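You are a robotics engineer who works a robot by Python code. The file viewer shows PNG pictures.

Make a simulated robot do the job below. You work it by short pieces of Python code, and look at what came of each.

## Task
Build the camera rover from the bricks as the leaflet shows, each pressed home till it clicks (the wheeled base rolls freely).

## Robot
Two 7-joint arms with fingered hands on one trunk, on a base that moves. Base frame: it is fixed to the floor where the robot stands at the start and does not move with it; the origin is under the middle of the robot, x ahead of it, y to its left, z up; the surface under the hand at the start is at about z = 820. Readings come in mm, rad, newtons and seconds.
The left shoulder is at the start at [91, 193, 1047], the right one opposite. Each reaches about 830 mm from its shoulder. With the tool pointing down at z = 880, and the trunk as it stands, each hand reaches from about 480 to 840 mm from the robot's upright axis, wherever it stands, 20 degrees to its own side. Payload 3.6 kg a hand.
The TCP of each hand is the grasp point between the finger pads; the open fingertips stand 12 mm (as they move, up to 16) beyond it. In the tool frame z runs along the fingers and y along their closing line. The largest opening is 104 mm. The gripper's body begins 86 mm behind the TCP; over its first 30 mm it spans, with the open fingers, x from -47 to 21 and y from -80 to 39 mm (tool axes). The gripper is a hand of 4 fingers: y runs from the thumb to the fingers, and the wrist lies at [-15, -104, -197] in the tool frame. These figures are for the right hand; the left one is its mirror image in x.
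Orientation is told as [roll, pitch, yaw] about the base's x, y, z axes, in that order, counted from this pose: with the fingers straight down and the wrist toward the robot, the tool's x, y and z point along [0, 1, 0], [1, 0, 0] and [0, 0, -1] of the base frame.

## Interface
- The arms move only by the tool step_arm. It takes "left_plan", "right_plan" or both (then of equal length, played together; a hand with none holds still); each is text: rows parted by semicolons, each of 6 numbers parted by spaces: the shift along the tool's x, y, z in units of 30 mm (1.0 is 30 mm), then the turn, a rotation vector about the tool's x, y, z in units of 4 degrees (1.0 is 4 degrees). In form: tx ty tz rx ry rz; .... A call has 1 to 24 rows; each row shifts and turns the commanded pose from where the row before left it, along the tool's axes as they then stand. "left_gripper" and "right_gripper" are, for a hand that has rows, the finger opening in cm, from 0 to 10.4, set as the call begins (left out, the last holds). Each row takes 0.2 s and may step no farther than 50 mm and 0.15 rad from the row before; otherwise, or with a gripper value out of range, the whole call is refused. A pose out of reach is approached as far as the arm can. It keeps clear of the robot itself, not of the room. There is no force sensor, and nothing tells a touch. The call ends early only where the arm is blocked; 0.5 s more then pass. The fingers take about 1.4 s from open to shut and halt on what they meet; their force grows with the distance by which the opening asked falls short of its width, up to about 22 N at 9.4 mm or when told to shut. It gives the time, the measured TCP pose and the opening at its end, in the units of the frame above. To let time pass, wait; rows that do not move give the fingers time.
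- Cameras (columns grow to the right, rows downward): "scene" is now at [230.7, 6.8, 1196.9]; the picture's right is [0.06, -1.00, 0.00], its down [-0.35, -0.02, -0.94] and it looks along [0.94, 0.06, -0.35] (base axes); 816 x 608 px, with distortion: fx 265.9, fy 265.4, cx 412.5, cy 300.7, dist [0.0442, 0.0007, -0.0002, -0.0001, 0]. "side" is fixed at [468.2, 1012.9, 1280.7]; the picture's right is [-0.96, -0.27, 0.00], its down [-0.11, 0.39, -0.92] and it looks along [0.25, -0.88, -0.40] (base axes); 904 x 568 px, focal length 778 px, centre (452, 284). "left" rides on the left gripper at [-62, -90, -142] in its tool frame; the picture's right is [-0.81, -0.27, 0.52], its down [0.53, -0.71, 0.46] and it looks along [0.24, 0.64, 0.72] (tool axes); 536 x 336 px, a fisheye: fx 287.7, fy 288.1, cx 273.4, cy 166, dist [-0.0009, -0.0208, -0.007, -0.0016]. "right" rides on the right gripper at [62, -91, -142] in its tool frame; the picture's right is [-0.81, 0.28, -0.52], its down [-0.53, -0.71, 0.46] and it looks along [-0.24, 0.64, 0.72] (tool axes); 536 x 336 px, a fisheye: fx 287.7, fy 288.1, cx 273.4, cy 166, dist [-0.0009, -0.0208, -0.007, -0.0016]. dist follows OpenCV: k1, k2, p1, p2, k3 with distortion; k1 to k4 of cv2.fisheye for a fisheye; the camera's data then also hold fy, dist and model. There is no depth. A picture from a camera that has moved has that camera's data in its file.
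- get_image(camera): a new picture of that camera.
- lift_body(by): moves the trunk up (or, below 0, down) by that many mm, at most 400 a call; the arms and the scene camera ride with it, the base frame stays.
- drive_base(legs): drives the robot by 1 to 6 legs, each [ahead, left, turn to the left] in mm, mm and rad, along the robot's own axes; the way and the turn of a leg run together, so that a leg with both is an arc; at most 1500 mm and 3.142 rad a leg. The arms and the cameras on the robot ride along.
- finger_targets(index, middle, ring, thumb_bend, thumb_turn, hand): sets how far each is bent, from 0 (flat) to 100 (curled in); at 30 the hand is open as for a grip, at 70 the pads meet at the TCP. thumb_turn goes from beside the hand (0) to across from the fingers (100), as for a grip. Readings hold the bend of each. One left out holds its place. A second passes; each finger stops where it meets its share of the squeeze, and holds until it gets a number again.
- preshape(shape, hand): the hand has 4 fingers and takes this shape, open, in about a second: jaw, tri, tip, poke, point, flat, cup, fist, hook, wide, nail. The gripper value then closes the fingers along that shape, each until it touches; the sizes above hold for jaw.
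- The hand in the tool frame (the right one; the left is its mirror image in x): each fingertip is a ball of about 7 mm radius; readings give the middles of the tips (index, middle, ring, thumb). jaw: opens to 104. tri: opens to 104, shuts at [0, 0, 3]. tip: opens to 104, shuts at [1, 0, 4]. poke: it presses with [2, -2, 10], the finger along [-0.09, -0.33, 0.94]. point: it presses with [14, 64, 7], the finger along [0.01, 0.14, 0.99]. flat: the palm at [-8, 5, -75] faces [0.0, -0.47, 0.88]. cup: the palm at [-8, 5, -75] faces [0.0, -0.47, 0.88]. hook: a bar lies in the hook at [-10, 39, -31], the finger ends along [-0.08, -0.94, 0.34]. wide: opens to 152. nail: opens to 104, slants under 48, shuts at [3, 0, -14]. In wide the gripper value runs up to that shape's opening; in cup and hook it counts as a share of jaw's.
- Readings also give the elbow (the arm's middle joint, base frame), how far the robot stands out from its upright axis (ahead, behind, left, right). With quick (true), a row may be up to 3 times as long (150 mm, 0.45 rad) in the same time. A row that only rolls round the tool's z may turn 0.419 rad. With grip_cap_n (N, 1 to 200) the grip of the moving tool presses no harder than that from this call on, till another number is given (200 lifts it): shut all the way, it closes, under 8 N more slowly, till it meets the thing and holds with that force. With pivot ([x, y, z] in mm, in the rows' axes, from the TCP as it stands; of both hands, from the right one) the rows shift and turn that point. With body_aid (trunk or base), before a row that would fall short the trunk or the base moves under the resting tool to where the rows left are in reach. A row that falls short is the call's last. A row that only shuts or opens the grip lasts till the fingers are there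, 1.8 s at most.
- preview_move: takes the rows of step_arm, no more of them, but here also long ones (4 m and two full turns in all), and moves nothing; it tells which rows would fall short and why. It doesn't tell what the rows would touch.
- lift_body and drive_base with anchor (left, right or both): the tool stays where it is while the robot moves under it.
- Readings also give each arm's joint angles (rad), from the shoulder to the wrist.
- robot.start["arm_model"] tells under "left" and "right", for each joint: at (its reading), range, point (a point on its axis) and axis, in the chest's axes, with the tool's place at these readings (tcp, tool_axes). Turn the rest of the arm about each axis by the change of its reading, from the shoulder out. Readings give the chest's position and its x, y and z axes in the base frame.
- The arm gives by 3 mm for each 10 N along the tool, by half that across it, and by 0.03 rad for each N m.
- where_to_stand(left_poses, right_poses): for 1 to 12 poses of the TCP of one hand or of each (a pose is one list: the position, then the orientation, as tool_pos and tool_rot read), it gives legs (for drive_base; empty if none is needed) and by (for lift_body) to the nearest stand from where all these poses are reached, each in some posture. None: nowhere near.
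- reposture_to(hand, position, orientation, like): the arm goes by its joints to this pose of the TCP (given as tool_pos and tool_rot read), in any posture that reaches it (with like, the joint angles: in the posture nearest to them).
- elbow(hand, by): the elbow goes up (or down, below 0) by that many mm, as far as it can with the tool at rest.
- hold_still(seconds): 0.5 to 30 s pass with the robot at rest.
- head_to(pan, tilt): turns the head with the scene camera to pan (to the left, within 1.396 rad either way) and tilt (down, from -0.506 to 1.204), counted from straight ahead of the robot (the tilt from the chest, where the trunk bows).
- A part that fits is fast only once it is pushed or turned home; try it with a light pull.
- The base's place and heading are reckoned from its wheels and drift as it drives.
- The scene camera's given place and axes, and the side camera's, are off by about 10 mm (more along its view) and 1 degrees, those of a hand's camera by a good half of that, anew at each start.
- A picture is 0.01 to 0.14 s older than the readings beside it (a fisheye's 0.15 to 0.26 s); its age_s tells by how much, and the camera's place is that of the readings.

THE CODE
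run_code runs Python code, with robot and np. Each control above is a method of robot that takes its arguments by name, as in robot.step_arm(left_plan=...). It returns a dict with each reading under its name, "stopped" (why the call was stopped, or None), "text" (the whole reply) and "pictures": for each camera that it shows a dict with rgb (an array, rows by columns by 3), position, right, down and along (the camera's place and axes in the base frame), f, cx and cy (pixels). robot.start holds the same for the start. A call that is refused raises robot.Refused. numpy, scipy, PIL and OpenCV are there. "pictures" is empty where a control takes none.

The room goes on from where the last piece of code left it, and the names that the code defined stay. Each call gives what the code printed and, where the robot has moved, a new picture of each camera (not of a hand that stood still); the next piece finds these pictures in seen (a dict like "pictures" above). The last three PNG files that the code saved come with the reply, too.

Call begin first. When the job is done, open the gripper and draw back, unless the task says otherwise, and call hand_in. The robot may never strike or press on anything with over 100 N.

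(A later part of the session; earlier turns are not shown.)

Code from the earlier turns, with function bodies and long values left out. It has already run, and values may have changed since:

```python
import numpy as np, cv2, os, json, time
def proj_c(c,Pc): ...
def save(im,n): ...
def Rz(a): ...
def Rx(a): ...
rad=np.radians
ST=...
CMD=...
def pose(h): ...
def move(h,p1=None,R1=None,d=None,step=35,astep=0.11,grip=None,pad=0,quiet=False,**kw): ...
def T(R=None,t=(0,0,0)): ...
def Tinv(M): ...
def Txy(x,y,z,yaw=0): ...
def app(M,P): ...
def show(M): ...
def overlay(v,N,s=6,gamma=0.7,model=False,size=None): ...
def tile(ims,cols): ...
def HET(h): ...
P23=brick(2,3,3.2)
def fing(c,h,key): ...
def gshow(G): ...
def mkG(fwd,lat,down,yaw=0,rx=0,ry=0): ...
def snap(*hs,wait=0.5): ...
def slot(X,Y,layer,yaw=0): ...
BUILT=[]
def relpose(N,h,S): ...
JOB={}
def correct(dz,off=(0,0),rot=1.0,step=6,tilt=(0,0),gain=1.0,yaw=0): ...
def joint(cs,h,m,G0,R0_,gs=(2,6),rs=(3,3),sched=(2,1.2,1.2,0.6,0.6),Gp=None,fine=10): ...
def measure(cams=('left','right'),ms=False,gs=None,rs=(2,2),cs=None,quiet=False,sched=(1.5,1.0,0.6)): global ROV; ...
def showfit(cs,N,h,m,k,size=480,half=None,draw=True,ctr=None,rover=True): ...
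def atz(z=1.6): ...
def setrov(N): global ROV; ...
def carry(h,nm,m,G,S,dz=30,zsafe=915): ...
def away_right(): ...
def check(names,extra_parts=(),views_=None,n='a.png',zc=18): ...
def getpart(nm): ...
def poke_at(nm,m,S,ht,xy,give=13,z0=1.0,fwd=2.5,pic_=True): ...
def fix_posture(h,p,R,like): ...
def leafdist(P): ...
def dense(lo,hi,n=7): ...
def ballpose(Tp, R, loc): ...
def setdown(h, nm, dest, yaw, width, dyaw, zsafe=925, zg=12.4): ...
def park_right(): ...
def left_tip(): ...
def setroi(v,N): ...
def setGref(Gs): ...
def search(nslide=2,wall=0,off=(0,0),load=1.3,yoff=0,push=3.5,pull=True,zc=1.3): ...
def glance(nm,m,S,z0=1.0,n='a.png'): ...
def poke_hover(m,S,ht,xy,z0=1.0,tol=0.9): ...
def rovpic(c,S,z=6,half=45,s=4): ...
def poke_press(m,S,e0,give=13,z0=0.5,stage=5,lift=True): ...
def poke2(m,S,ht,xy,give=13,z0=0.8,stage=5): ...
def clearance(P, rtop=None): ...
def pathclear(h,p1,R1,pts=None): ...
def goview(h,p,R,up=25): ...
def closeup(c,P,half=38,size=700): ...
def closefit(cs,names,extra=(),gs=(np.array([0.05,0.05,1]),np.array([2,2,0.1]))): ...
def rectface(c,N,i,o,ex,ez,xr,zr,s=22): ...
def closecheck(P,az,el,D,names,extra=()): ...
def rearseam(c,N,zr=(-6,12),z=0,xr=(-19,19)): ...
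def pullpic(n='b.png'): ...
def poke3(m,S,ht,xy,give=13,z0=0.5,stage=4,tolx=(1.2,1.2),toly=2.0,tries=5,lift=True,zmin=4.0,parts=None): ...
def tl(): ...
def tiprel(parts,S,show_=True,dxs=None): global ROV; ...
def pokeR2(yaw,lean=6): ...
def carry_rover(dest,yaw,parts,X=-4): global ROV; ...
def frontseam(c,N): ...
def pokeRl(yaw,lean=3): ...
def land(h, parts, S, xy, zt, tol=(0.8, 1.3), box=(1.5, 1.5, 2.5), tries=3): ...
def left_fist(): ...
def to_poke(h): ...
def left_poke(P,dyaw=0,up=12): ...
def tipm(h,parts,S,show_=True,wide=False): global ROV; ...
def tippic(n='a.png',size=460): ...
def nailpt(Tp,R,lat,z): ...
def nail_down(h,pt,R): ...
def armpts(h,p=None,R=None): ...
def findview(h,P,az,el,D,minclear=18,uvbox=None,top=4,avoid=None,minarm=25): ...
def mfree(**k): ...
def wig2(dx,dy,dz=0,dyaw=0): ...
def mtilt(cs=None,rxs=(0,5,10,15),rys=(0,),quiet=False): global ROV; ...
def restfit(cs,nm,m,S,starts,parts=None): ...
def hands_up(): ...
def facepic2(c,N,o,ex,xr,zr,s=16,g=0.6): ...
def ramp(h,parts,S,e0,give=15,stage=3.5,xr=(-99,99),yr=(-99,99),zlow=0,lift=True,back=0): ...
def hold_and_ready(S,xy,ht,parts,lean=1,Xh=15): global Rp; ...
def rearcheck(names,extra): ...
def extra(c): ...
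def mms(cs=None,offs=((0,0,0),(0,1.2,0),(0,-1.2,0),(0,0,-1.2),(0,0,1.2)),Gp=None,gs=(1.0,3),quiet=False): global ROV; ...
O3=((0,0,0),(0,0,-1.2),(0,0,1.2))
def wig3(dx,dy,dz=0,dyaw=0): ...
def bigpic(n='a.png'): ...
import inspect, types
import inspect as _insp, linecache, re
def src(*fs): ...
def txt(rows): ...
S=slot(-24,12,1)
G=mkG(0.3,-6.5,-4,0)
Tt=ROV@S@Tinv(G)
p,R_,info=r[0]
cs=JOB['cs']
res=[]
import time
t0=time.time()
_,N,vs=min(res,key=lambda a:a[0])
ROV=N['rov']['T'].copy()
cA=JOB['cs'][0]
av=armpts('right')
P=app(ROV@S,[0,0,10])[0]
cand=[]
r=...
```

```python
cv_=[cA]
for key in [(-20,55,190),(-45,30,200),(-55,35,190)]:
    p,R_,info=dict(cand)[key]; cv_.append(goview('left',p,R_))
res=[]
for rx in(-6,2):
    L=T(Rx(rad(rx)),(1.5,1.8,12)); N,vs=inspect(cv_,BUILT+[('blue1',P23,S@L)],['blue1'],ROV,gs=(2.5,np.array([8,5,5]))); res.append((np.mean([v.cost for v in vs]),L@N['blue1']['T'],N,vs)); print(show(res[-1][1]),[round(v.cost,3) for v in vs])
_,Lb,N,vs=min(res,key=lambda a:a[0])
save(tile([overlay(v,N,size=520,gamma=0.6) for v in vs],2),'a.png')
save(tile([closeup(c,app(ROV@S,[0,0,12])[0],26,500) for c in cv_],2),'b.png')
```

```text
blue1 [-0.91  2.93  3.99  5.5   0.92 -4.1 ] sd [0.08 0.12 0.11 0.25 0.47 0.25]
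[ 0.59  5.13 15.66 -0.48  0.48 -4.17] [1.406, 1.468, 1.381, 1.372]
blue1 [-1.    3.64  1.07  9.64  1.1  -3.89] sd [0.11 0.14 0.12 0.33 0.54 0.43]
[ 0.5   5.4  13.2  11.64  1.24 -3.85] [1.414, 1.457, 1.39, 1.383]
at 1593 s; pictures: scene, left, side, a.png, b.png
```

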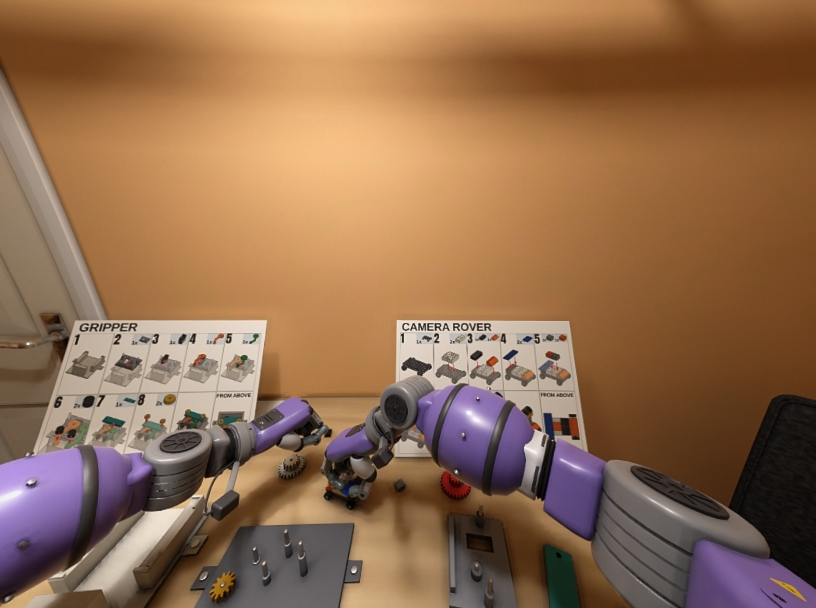

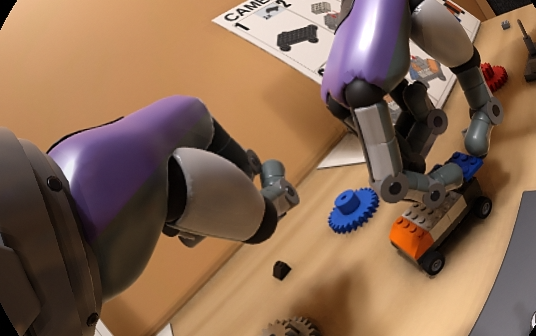

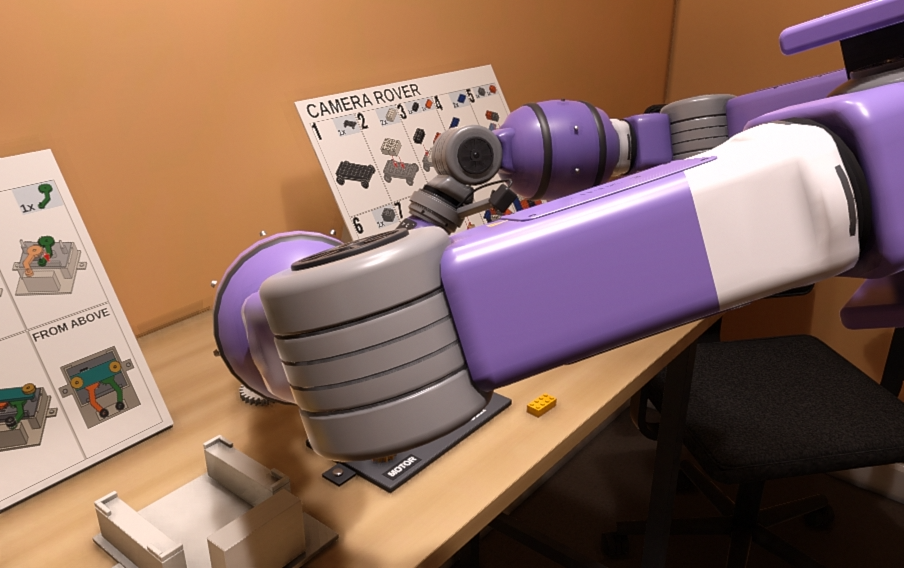

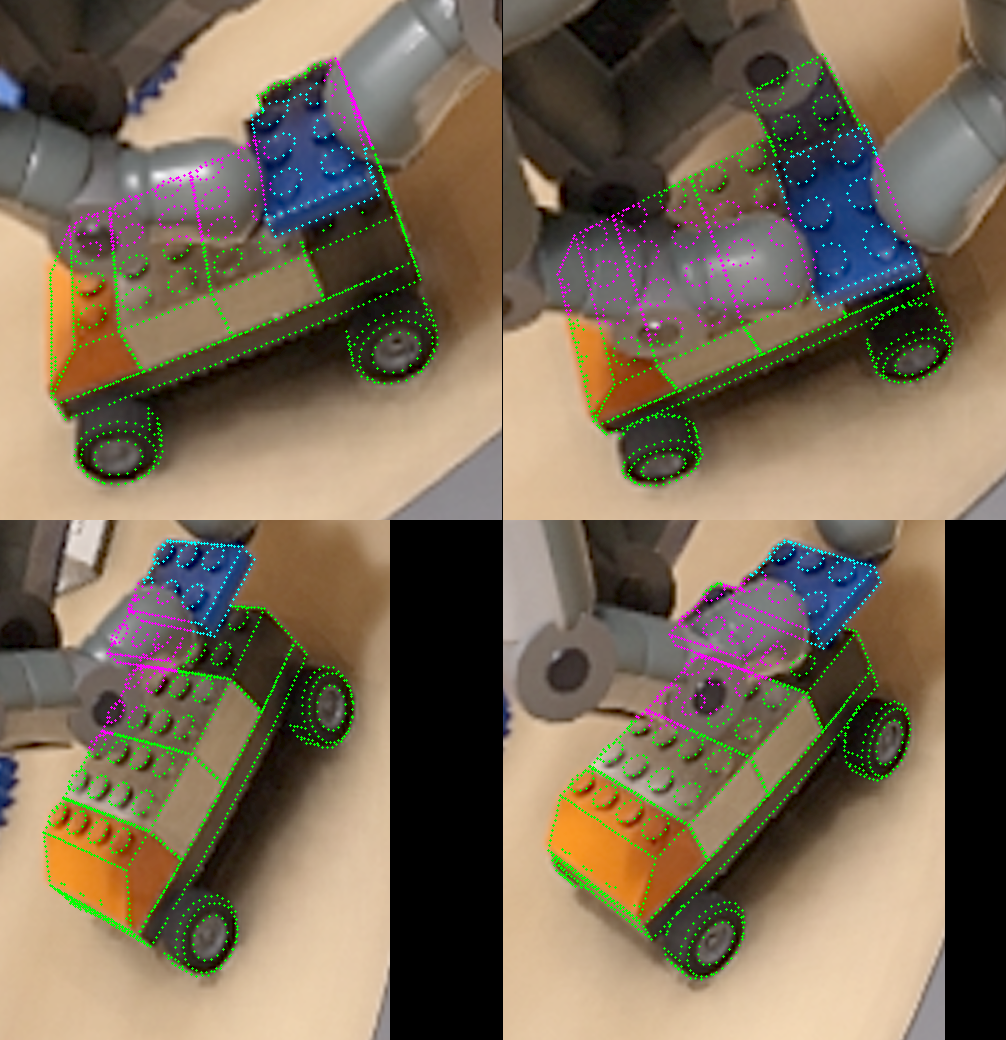

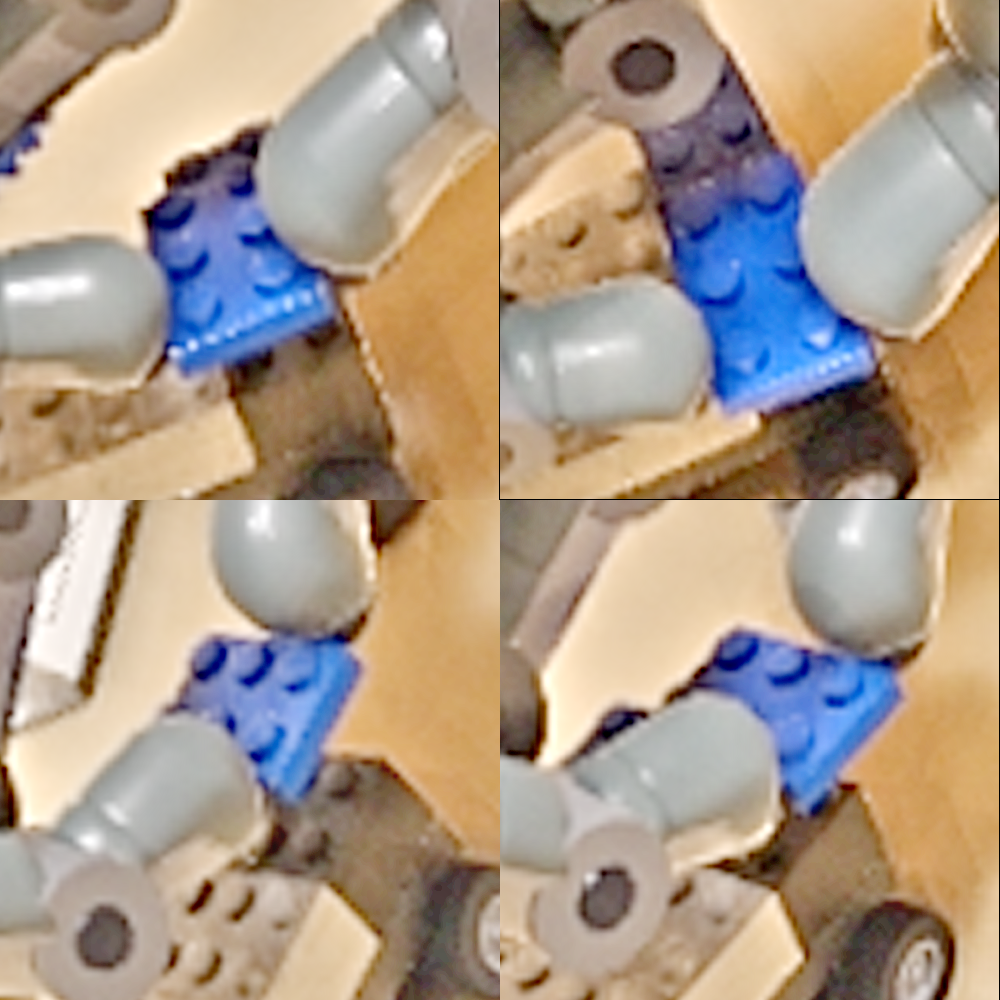

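```python
res=[]
for L in (Lb,Lb@Txy(0,-1,-1),Lb@T(Rx(rad(-4)),(0,0,0.5))):
    N,vs=inspect(cv_,BUILT+[('blue1',P23,S@L)],['blue1'],N['rov']['T'],gs=(2.5,np.array([8,5,5]))); res.append((np.mean([v.cost for v in vs]),L@N['blue1']['T'],N,vs)); print(show(res[-1][1]),[round(v.cost,3) for v in vs])
_,Lb,N,vs=min(res,key=lambda a:a[0]); print(show(N['rov']['T']))
Wb=N['rov']['T']@S@Lb; Tr=T(pose('right')[1],pose('right')[0]); print('G by readings',gshow(Tinv(Tr)@Wb),'G by node',gshow(Tinv(N['right0']['T'])@Wb))
p,R_,info=dict(cand)[(-20,55,190)]; goview('left',p,R_); setrov(N)
JOB['G']=Tinv(Tr)@Wb; setGref([JOB['G']]); measure(); bigpic()
```

```text
blue1 [ 0.01  0.01  0.04  0.02  0.09 -0.03] sd [0.07 0.13 0.1  0.24 0.47 0.26]
[ 0.6   5.14 15.7  -0.46  0.57 -4.21] [1.41, 1.469, 1.384, 1.378]
blue1 [ 0.02  0.99  1.05  0.08 -0.    0.04] sd [0.07 0.13 0.1  0.24 0.46 0.26]
[ 0.61  5.13 15.72 -0.4   0.48 -4.14] [1.413, 1.472, 1.39, 1.383]
blue1 [ 0.02 -0.02 -0.45  4.13  0.01  0.02] sd [0.07 0.12 0.11 0.24 0.47 0.25]
[ 0.6   5.08 15.71 -0.35  0.5  -4.15] [1.418, 1.471, 1.392, 1.383]
[613.02 551.68 818.61  -0.22  -0.02  69.91]
G by readings [-1.98 -4.52  4.57 -7.34 -0.47 -2.22] G by node [-1.14 -4.3   5.07 -7.46 -0.48 -2.22]
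Gref [-1.98 -4.52  4.57 -7.34 -0.47 -2.22]
rel [ 0.94  4.07 13.55 -0.47  0.12  0.79] G [-1.03 -6.48  4.64 -7.33 -0.33  2.69] rov [613.94 551.95  69.81] e [-1.9  3.4 -1.9] cost [1.47, 0.44]
at 1598 s; pictures: scene, left, side, a.png
```

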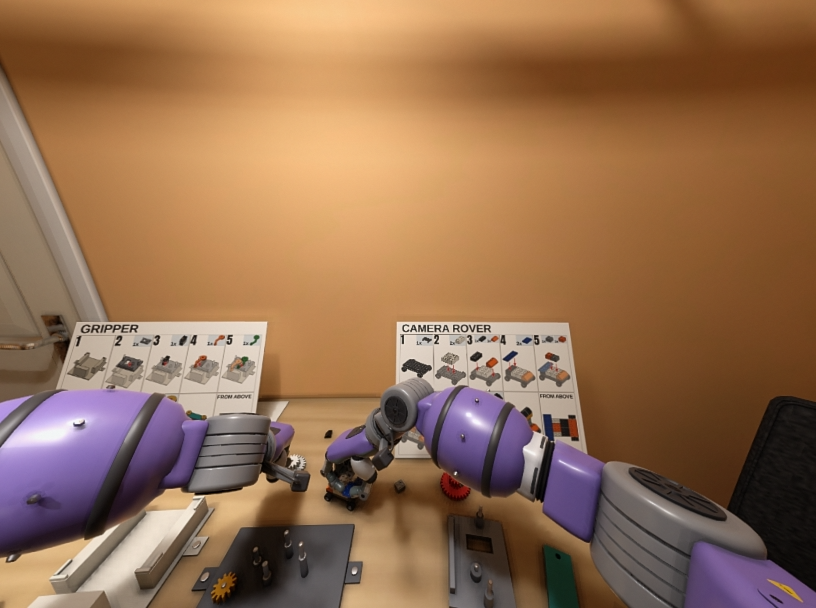

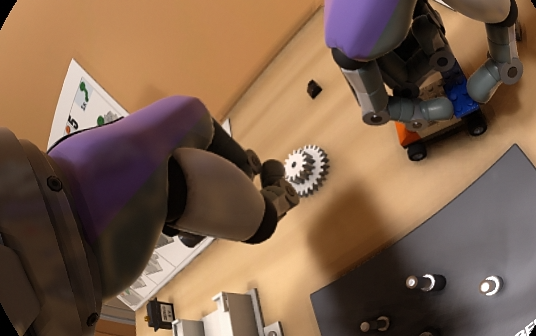

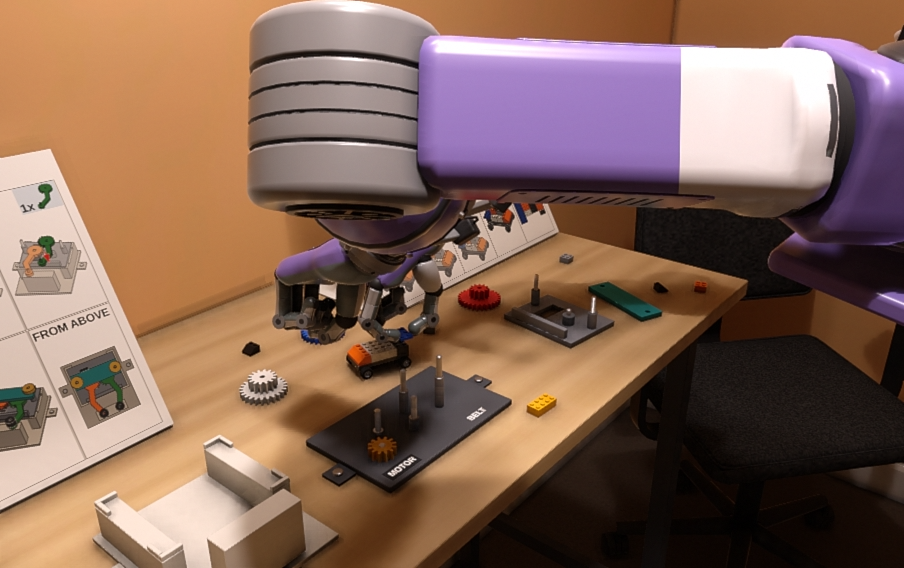

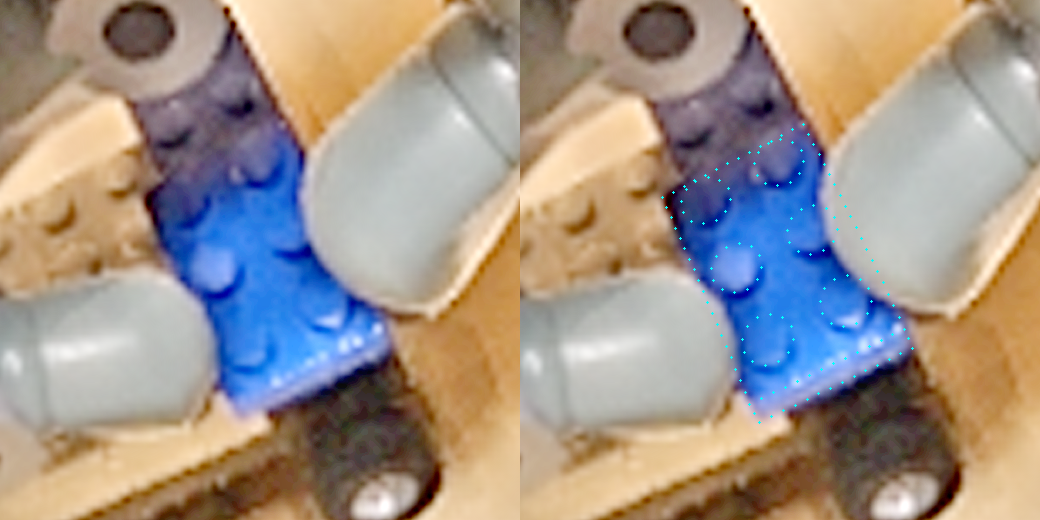

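```python
setGref([JOB['G']])
correct(8,(0,2.2),rot=0.3); measure(gs=(0.8,2.5)); 
correct(5,(0,2.0),rot=0.3); measure(gs=(0.8,2.5)); bigpic()
```

```text
Gref [-1.03 -6.48  4.64 -7.33 -0.33  2.69]
rel [0.61 3.33 5.91 1.02 0.34 2.29] G [-0.57 -5.84  2.84 -6.25 -0.05  4.69] rov [613.22 552.21  69.85] e [-2.8  3.9 -2.3] cost [1.65, 0.42]
rel [-0.79  1.54  6.78 -0.51  0.86  0.77] G [-0.73 -5.4   3.26 -7.36  0.56  3.55] rov [613.5  552.18  69.84] e [-2.  3. -1.] cost [1.63, 0.56]
at 1600 s; pictures: scene, right, side, a.png
```

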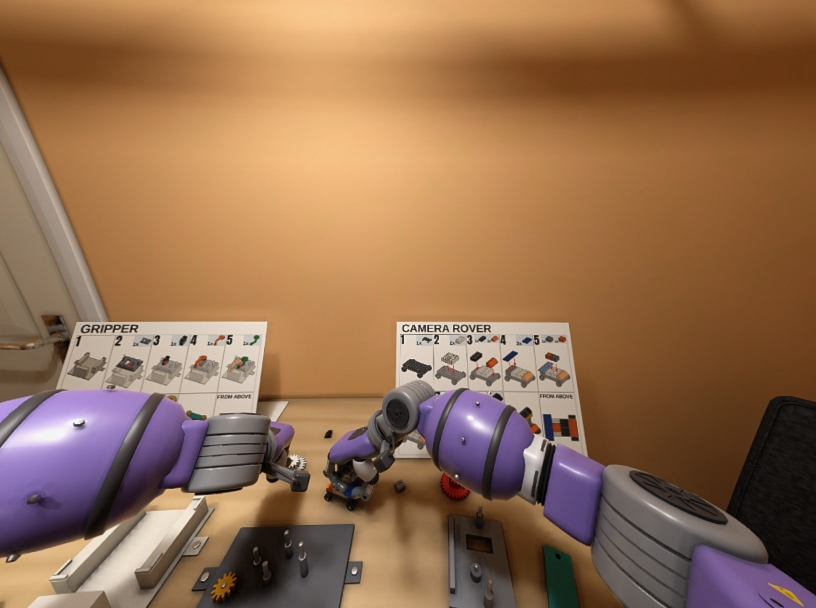

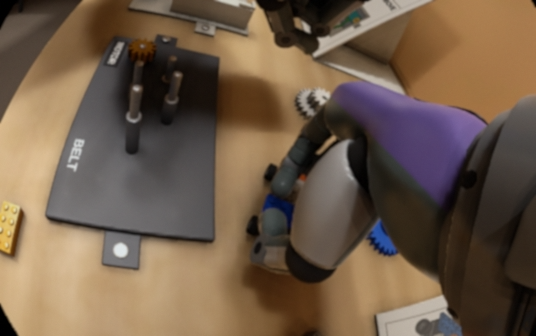

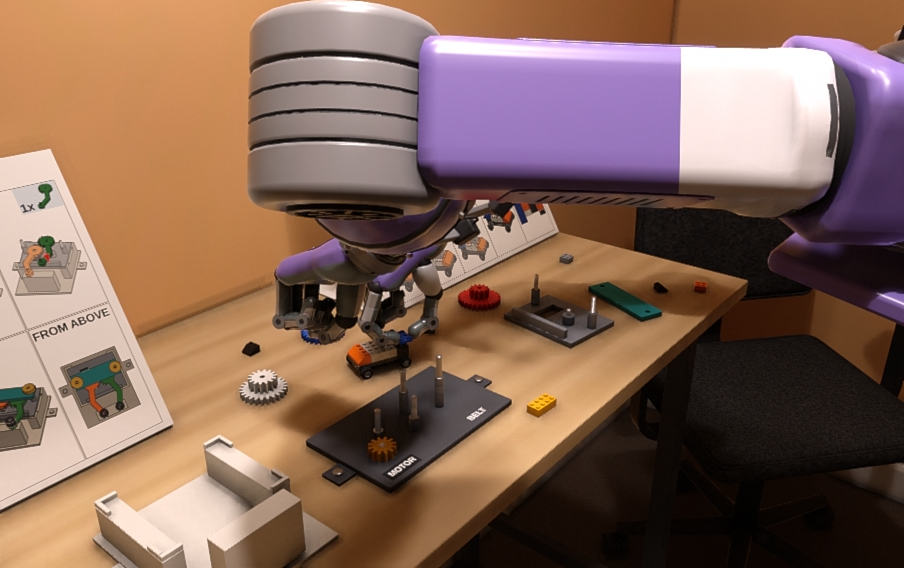

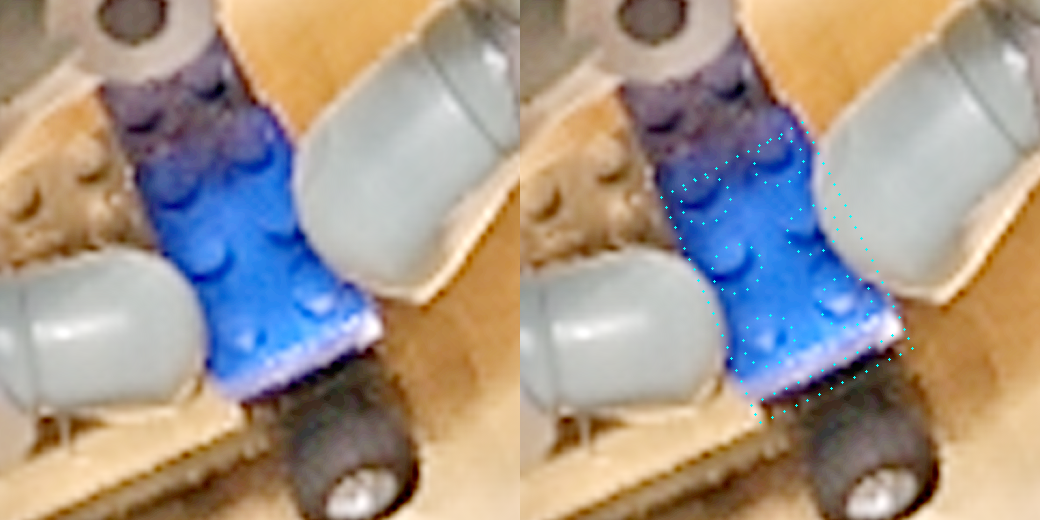

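```python
def rect(c,N,F,z,xr=(-16,16),yr=(-26,18),s=16,key=None,g=0.7):
    # view on the plane z of frame F (on the rover); picture: left = +X, down = +Y
    Ci=Tinv(N[key or c['name']]['T']@HET(c['name']))@N['rov']['T']@F
    xs=np.arange(xr[1],xr[0],-1/s); ys=np.arange(yr[0],yr[1],1/s); X,Y=np.meshgrid(xs,ys)
    u=proj_c(c,app(Ci,np.c_[X.ravel(),Y.ravel(),np.full(X.size,z)])).reshape(X.shape+(2,)).astype(np.float32)
    im=cv2.remap(c['rgb'],u[...,0],u[...,1],cv2.INTER_LANCZOS4).astype(float); im=(255*np.clip(im/np.percentile(im,98),0,1)**g).astype(np.uint8)
    return im,(lambda x,y:(int(round((xr[1]-x)*s)),int(round((y-yr[0])*s))))
def platepic(c,N,z,n='a.png',key=None):
    ims=[]
    for dr in(0,1):
        im,f=rect(c,N,JOB['S'],z+3.2,key=key); im=im.copy()
        if dr:
            for x in(-7.9,7.9):
                for y in np.arange(-26,18,1.0): cv2.circle(im,f(x,y),1,(255,255,0),-1)
            for y in(-11.9,11.9):
                for x in np.arange(-12,12.1,1.0): cv2.circle(im,f(x,y),1,(255,255,0),-1)
            for x in(-4,4):
                for y in(-8,0,8): cv2.circle(im,f(x,y),38,(0,255,0),1)
        ims.append(im)
    save(tile(ims,2),n)
print(JOB['cs'][0].keys()); N=JOB['N']; print(app(Tinv(N['rov']['T']@S),(N['left']['T']@HET('left'))[:3,3]))
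platepic(JOB['cs'][0],N,7.0)
save(tile([overlay(v,N,size=520,gamma=0.6) for v in JOB['vs']],2),'b.png')
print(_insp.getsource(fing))
```

```text
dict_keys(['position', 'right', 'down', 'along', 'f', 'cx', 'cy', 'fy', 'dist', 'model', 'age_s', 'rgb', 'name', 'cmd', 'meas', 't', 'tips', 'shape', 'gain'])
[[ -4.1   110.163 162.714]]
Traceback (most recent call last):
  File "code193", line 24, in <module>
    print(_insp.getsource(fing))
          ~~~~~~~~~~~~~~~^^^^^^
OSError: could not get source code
at 1600 s; pictures: a.png, b.png
```

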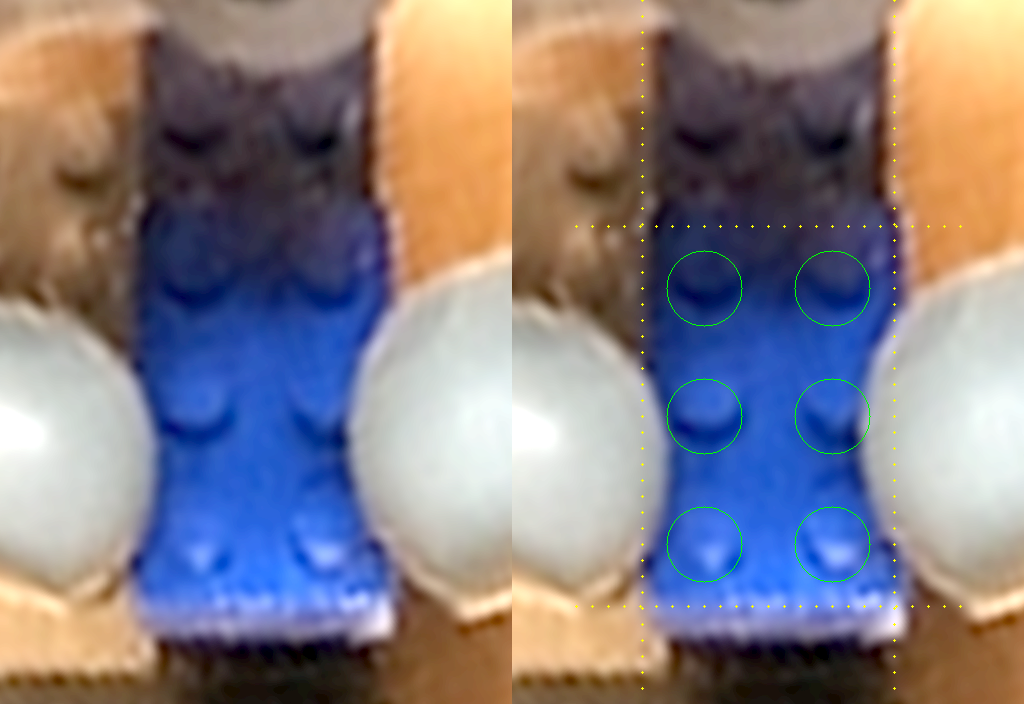

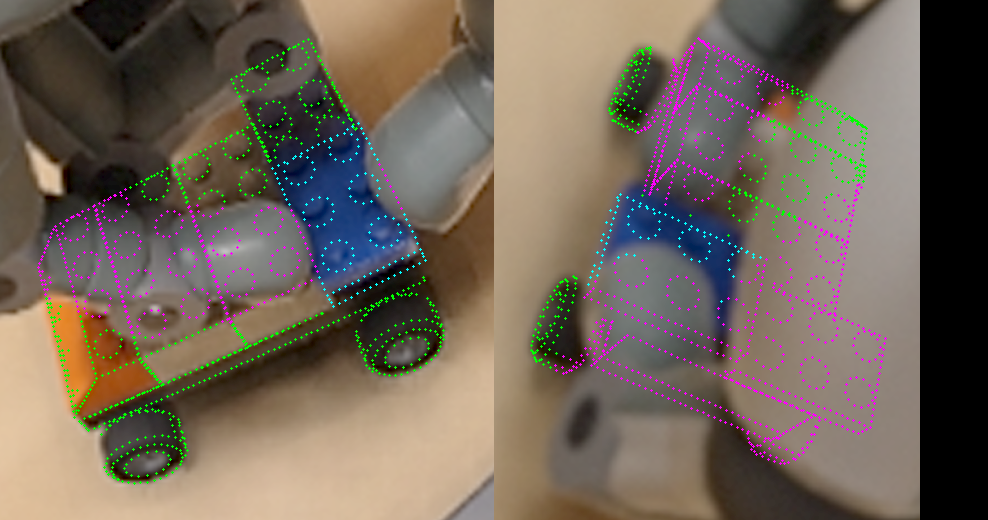

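```python
Gfix=mkG(-0.6,-6.6,-4.7,2.2,-7.3,0)
def look_plate(n='a.png',z=None):
    global ROV
    cs=snap('left','right'); res=[]
    for o in((0,0,0),(0,1.0,0),(0,-1.0,0)):
        N,vs,cost=joint(cs,'right',P23,Gfix@Txy(*o),ROV,(np.array([0.8,0.8,0.1]),np.array([1.5,0.5,1.5])),(2,2),sched=(1.2,1.0,0.6),Gp=Gfix); res.append((cost,N,vs)); print('   ',show(relpose(N,'right',S)),gshow(N['g']['T']),[round(v.cost,3) for v in vs])
    _,N,vs=min(res,key=lambda a:a[0]); ROV=N['rov']['T'].copy(); JOB['G']=N['g']['T'].copy(); JOB.update(N=N,vs=vs,cs=cs,rel=relpose(N,'right',S))
    k=show(Tinv(ROV@S)@N['right']['T']@Gfix); print('kin',k,'rov',show(ROV)[[0,1,5]],'give %.1f'%(pose('right')[0]-CMD['right'][0])[2],ST['right_opening'])
    platepic(cs[0],N,k[2] if z is None else z,n); save(tile([showfit(cs,N,'right',P23,1,420,draw=d,half=20,rover=False) for d in(False,True)],2),'b.png')
def rmove(dx,dy,dz=0,dyaw=0,drx=0):
    h='right'; N=JOB['N']; arm=N[h]['T'][:3,3]-(N[h]['T']@N['g']['T'])[:3,3]; A=(ROV@S)[:3,:3]; dR=A@Rz(rad(dyaw))@Rx(rad(drx))@A.T
    move(h,d=A@[dx,dy,dz]+dR@arm-arm,R1=dR@CMD[h][1],quiet=True,step=10)
rmove(0.5,1.4,-3.5); look_plate()
```

```text
[-0.46  2.97  5.41 -0.23 -0.13 -3.96] [-0.88 -5.25  4.68 -7.04 -1.02 -1.11] [1.505, 0.614]
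    [-0.43  2.99  5.44 -0.21 -0.04 -4.17] [-0.82 -5.22  4.68 -7.01 -0.96 -1.33] [1.505, 0.608]
    [-0.39  2.92  5.38 -0.23 -0.   -4.28] [-0.81 -5.3   4.68 -7.04 -0.93 -1.44] [1.502, 0.61]
kin [-0.24  1.62  5.24 -0.44  0.77 -0.54] rov [613.49 552.21  69.79] give 0.0 9.5
at 1601 s; pictures: scene, right, side, a.png, b.png
```

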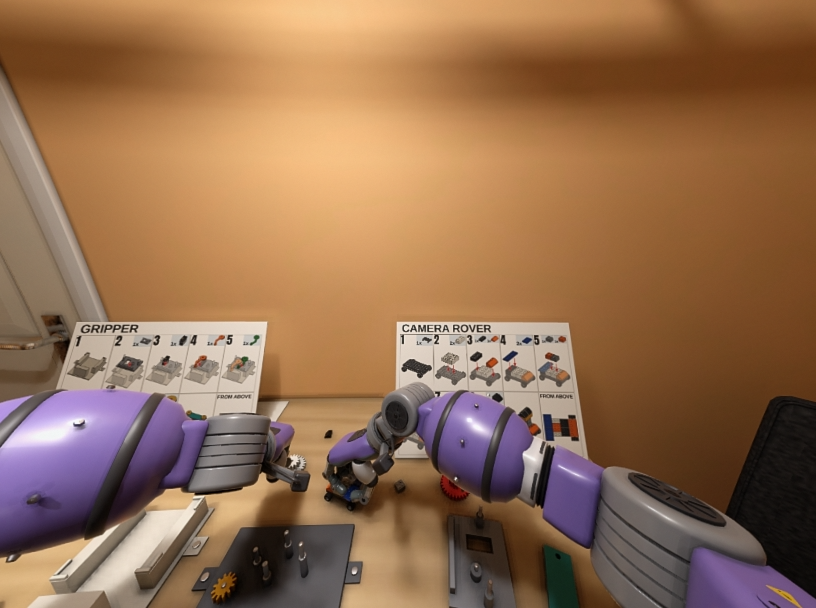

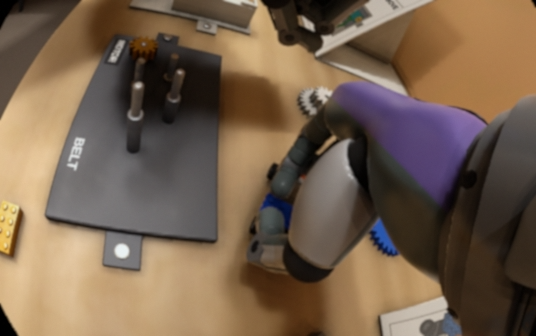

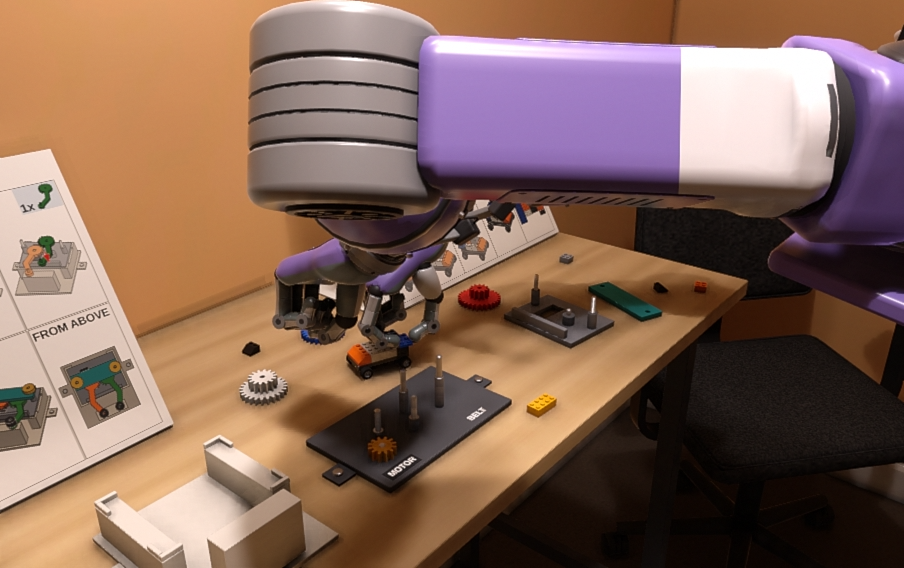

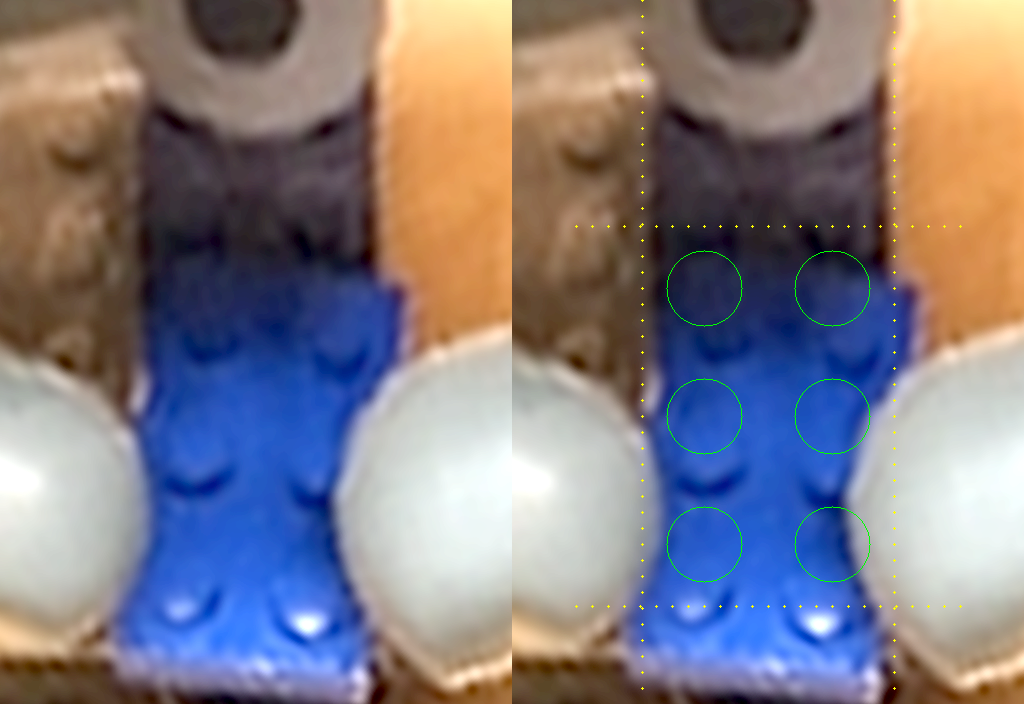

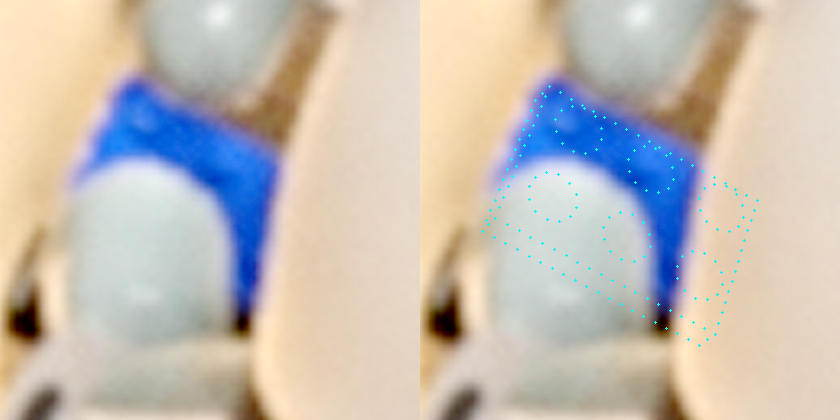

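```python
print(ST['right_fingertips'])
Gfix=mkG(-0.8,-5.0,-4.7,-2.0,-7.1,-0.5)
rmove(0.3,-0.8,-1.8,4.0); look_plate(); print(ST['right_fingertips'])
```

```text
[[3.2, 10.9, -12.9], [-9.0, -2.6, -57.2], [-24.5, -5.4, -64.0], [3.2, -14.7, -15.0]]
    [ 0.73  3.02  1.88 -0.59  0.59  0.93] [-0.94 -4.32  4.66 -7.22 -0.18 -0.23] [1.677, 0.605]
    [ 0.76  3.02  1.88 -0.59  0.6   0.86] [-0.91 -4.32  4.66 -7.22 -0.18 -0.3 ] [1.678, 0.603]
    [ 0.72  1.85  3.33 -0.13  0.47  0.56] [-0.29 -5.44  4.72 -6.78 -0.34 -0.58] [1.598, 0.497]
kin [ 0.2   2.27  3.36 -0.45  0.23 -0.82] rov [613.09 552.61  69.82] give -1.1 9.3
[[3.2, 10.9, -12.9], [-9.0, -2.6, -57.2], [-24.5, -5.4, -64.0], [3.0, -14.5, -13.7]]
at 1602 s; pictures: scene, right, side, a.png, b.png
```

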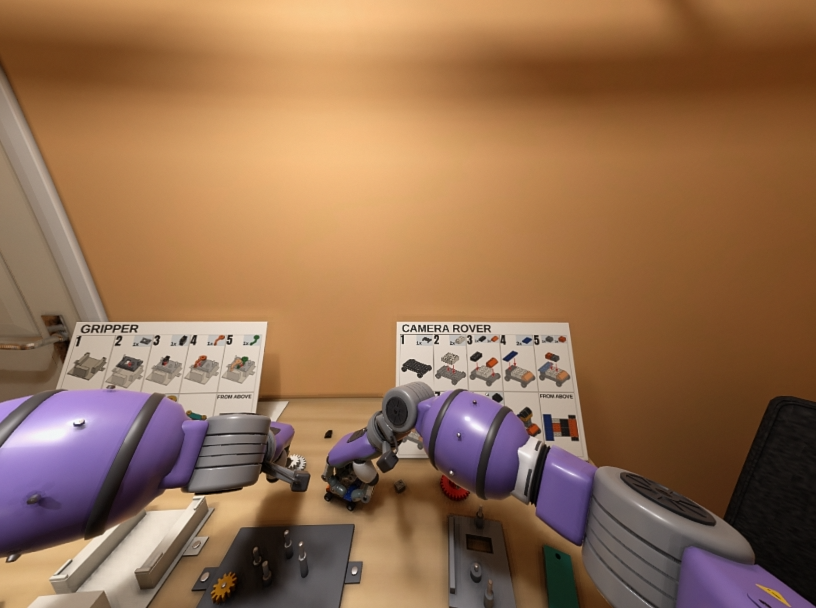

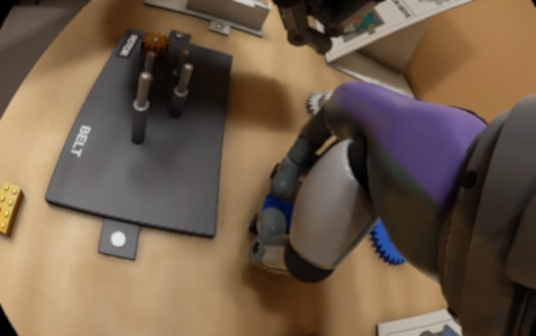

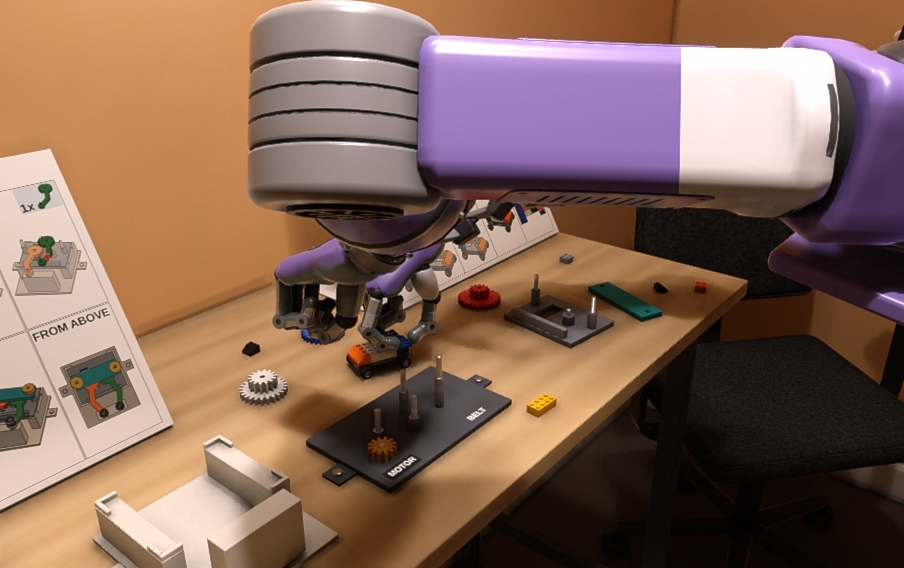

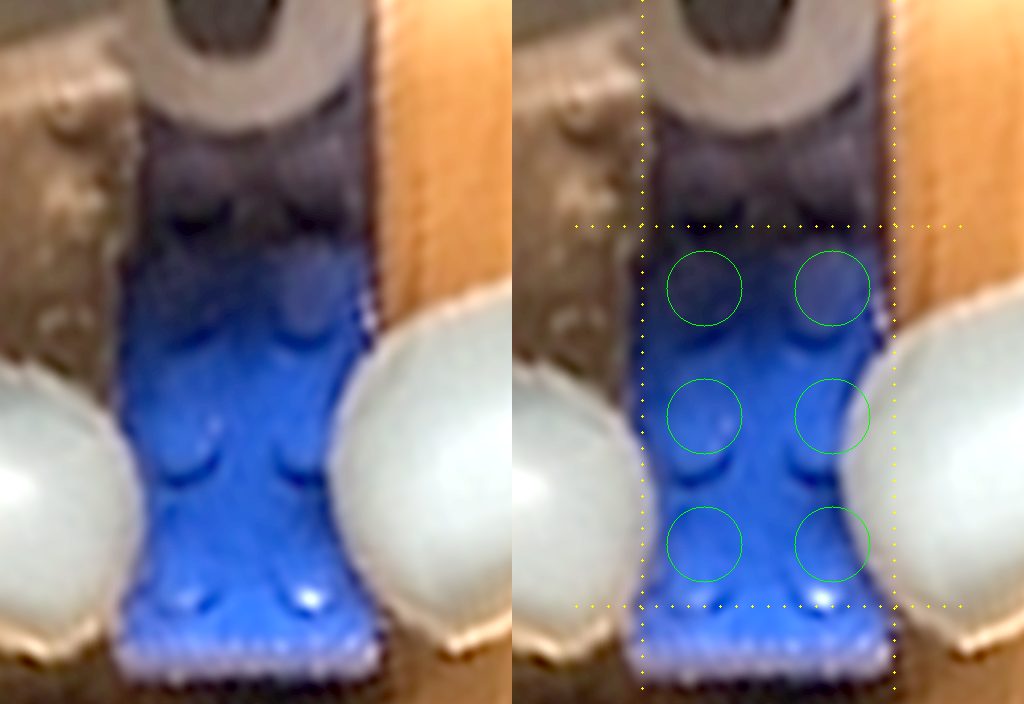

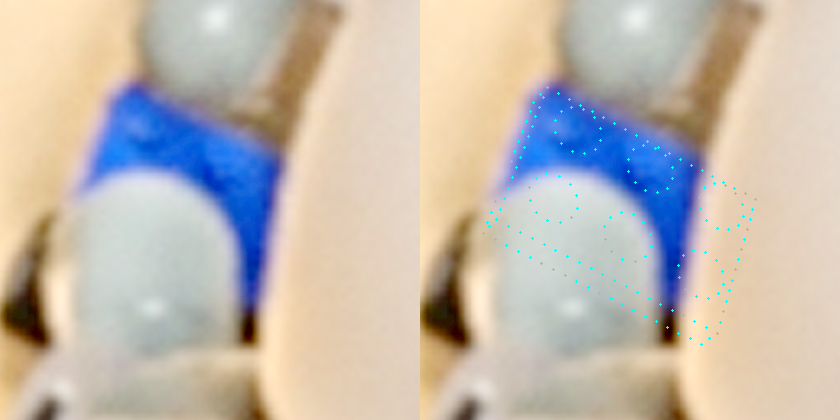

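```python
Gfix=mkG(-0.5,-5.4,-4.7,-0.6,-9,-0.3)
rmove(-0.55,-0.2,-1.3,0,3); look_plate(); print(ST['right_fingertips'])
```

```text
[1.03 4.3  1.85 0.68 0.37 1.68] [-0.06 -5.06  4.71 -9.24  0.01  0.51] [1.712, 0.755]
    [1.04 4.32 1.86 0.65 0.28 1.66] [-0.06 -5.07  4.71 -9.26 -0.09  0.51] [1.707, 0.756]
    [0.63 2.72 2.46 0.51 0.44 0.65] [-0.01 -5.19  4.73 -9.39 -0.11 -0.54] [1.64, 0.635]
kin [0.14 2.5  2.4  0.9  0.16 0.59] rov [613.18 552.74  69.85] give -1.0 9.3
[[3.5, 11.7, -12.7], [-9.0, -2.6, -57.2], [-24.5, -5.4, -64.0], [3.0, -14.5, -13.7]]
at 1603 s; pictures: scene, right, side, a.png, b.png
```

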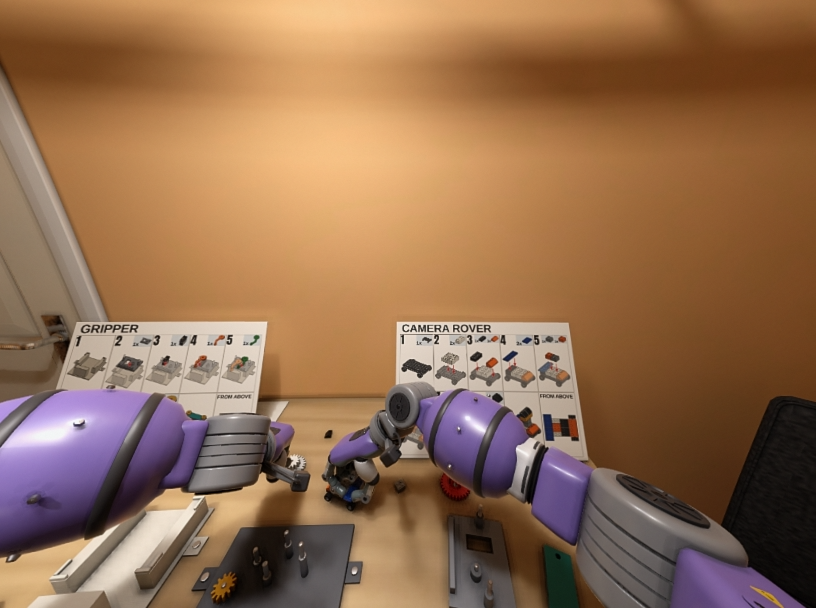

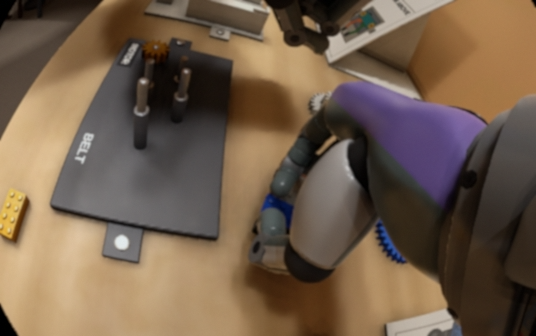

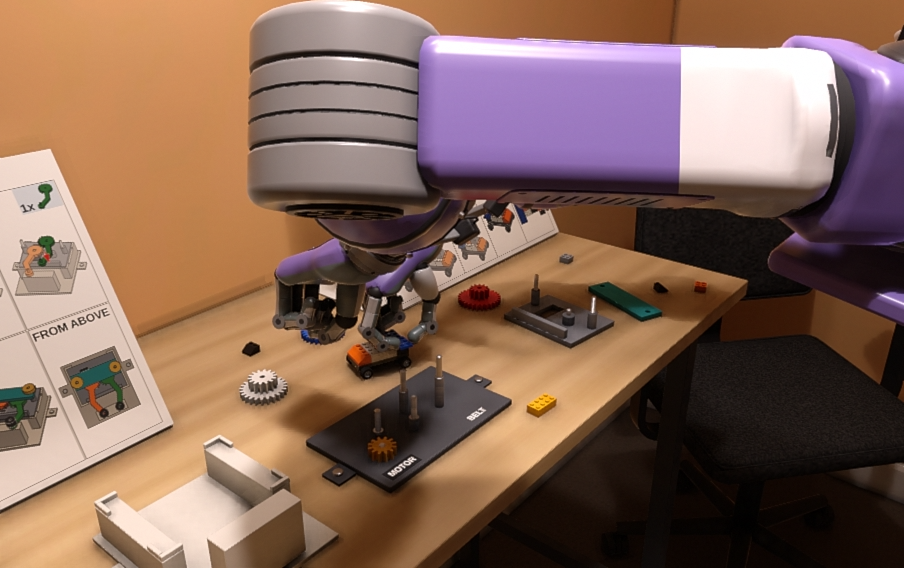

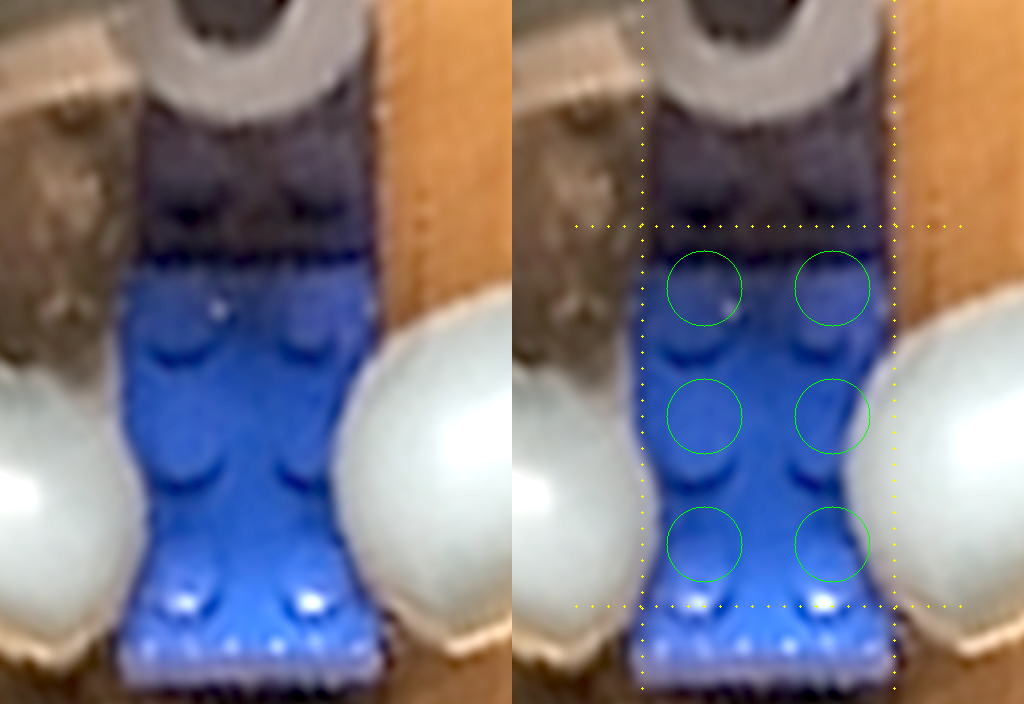

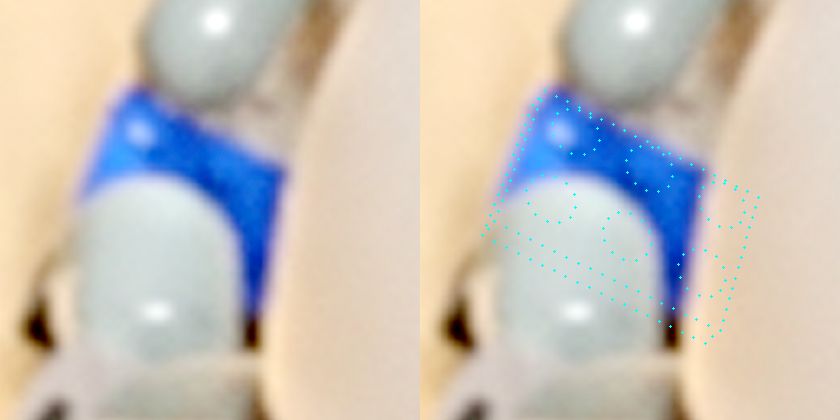

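```python
Gfix=mkG(-0.2,-5.3,-4.7,-0.6,-9.3,-0.1)
rmove(-0.25,-1.5,-0.8); look_plate(z=1.7); print(ST['right_fingertips'])
```

```text
[-0.36  0.51  1.28  1.12  0.71  0.62] [ 0.03 -5.56  4.72 -8.81  0.05 -0.54] [1.564, 0.641]
    [-0.39  1.84  0.31  0.44  0.95  0.56] [-0.38 -4.53  4.68 -9.46  0.26 -0.72] [1.644, 0.667]
    [-0.37  0.51  1.26  1.09  0.65  0.63] [ 0.   -5.56  4.72 -8.84 -0.01 -0.52] [1.563, 0.64]
kin [-0.58  0.76  1.29  0.63  0.48  0.55] rov [613.98 552.51  69.9 ] give -1.1 9.3
[[3.5, 11.7, -12.7], [-9.0, -2.6, -57.2], [-24.5, -5.4, -64.0], [3.0, -14.5, -13.7]]
at 1604 s; pictures: scene, side, a.png, b.png
```

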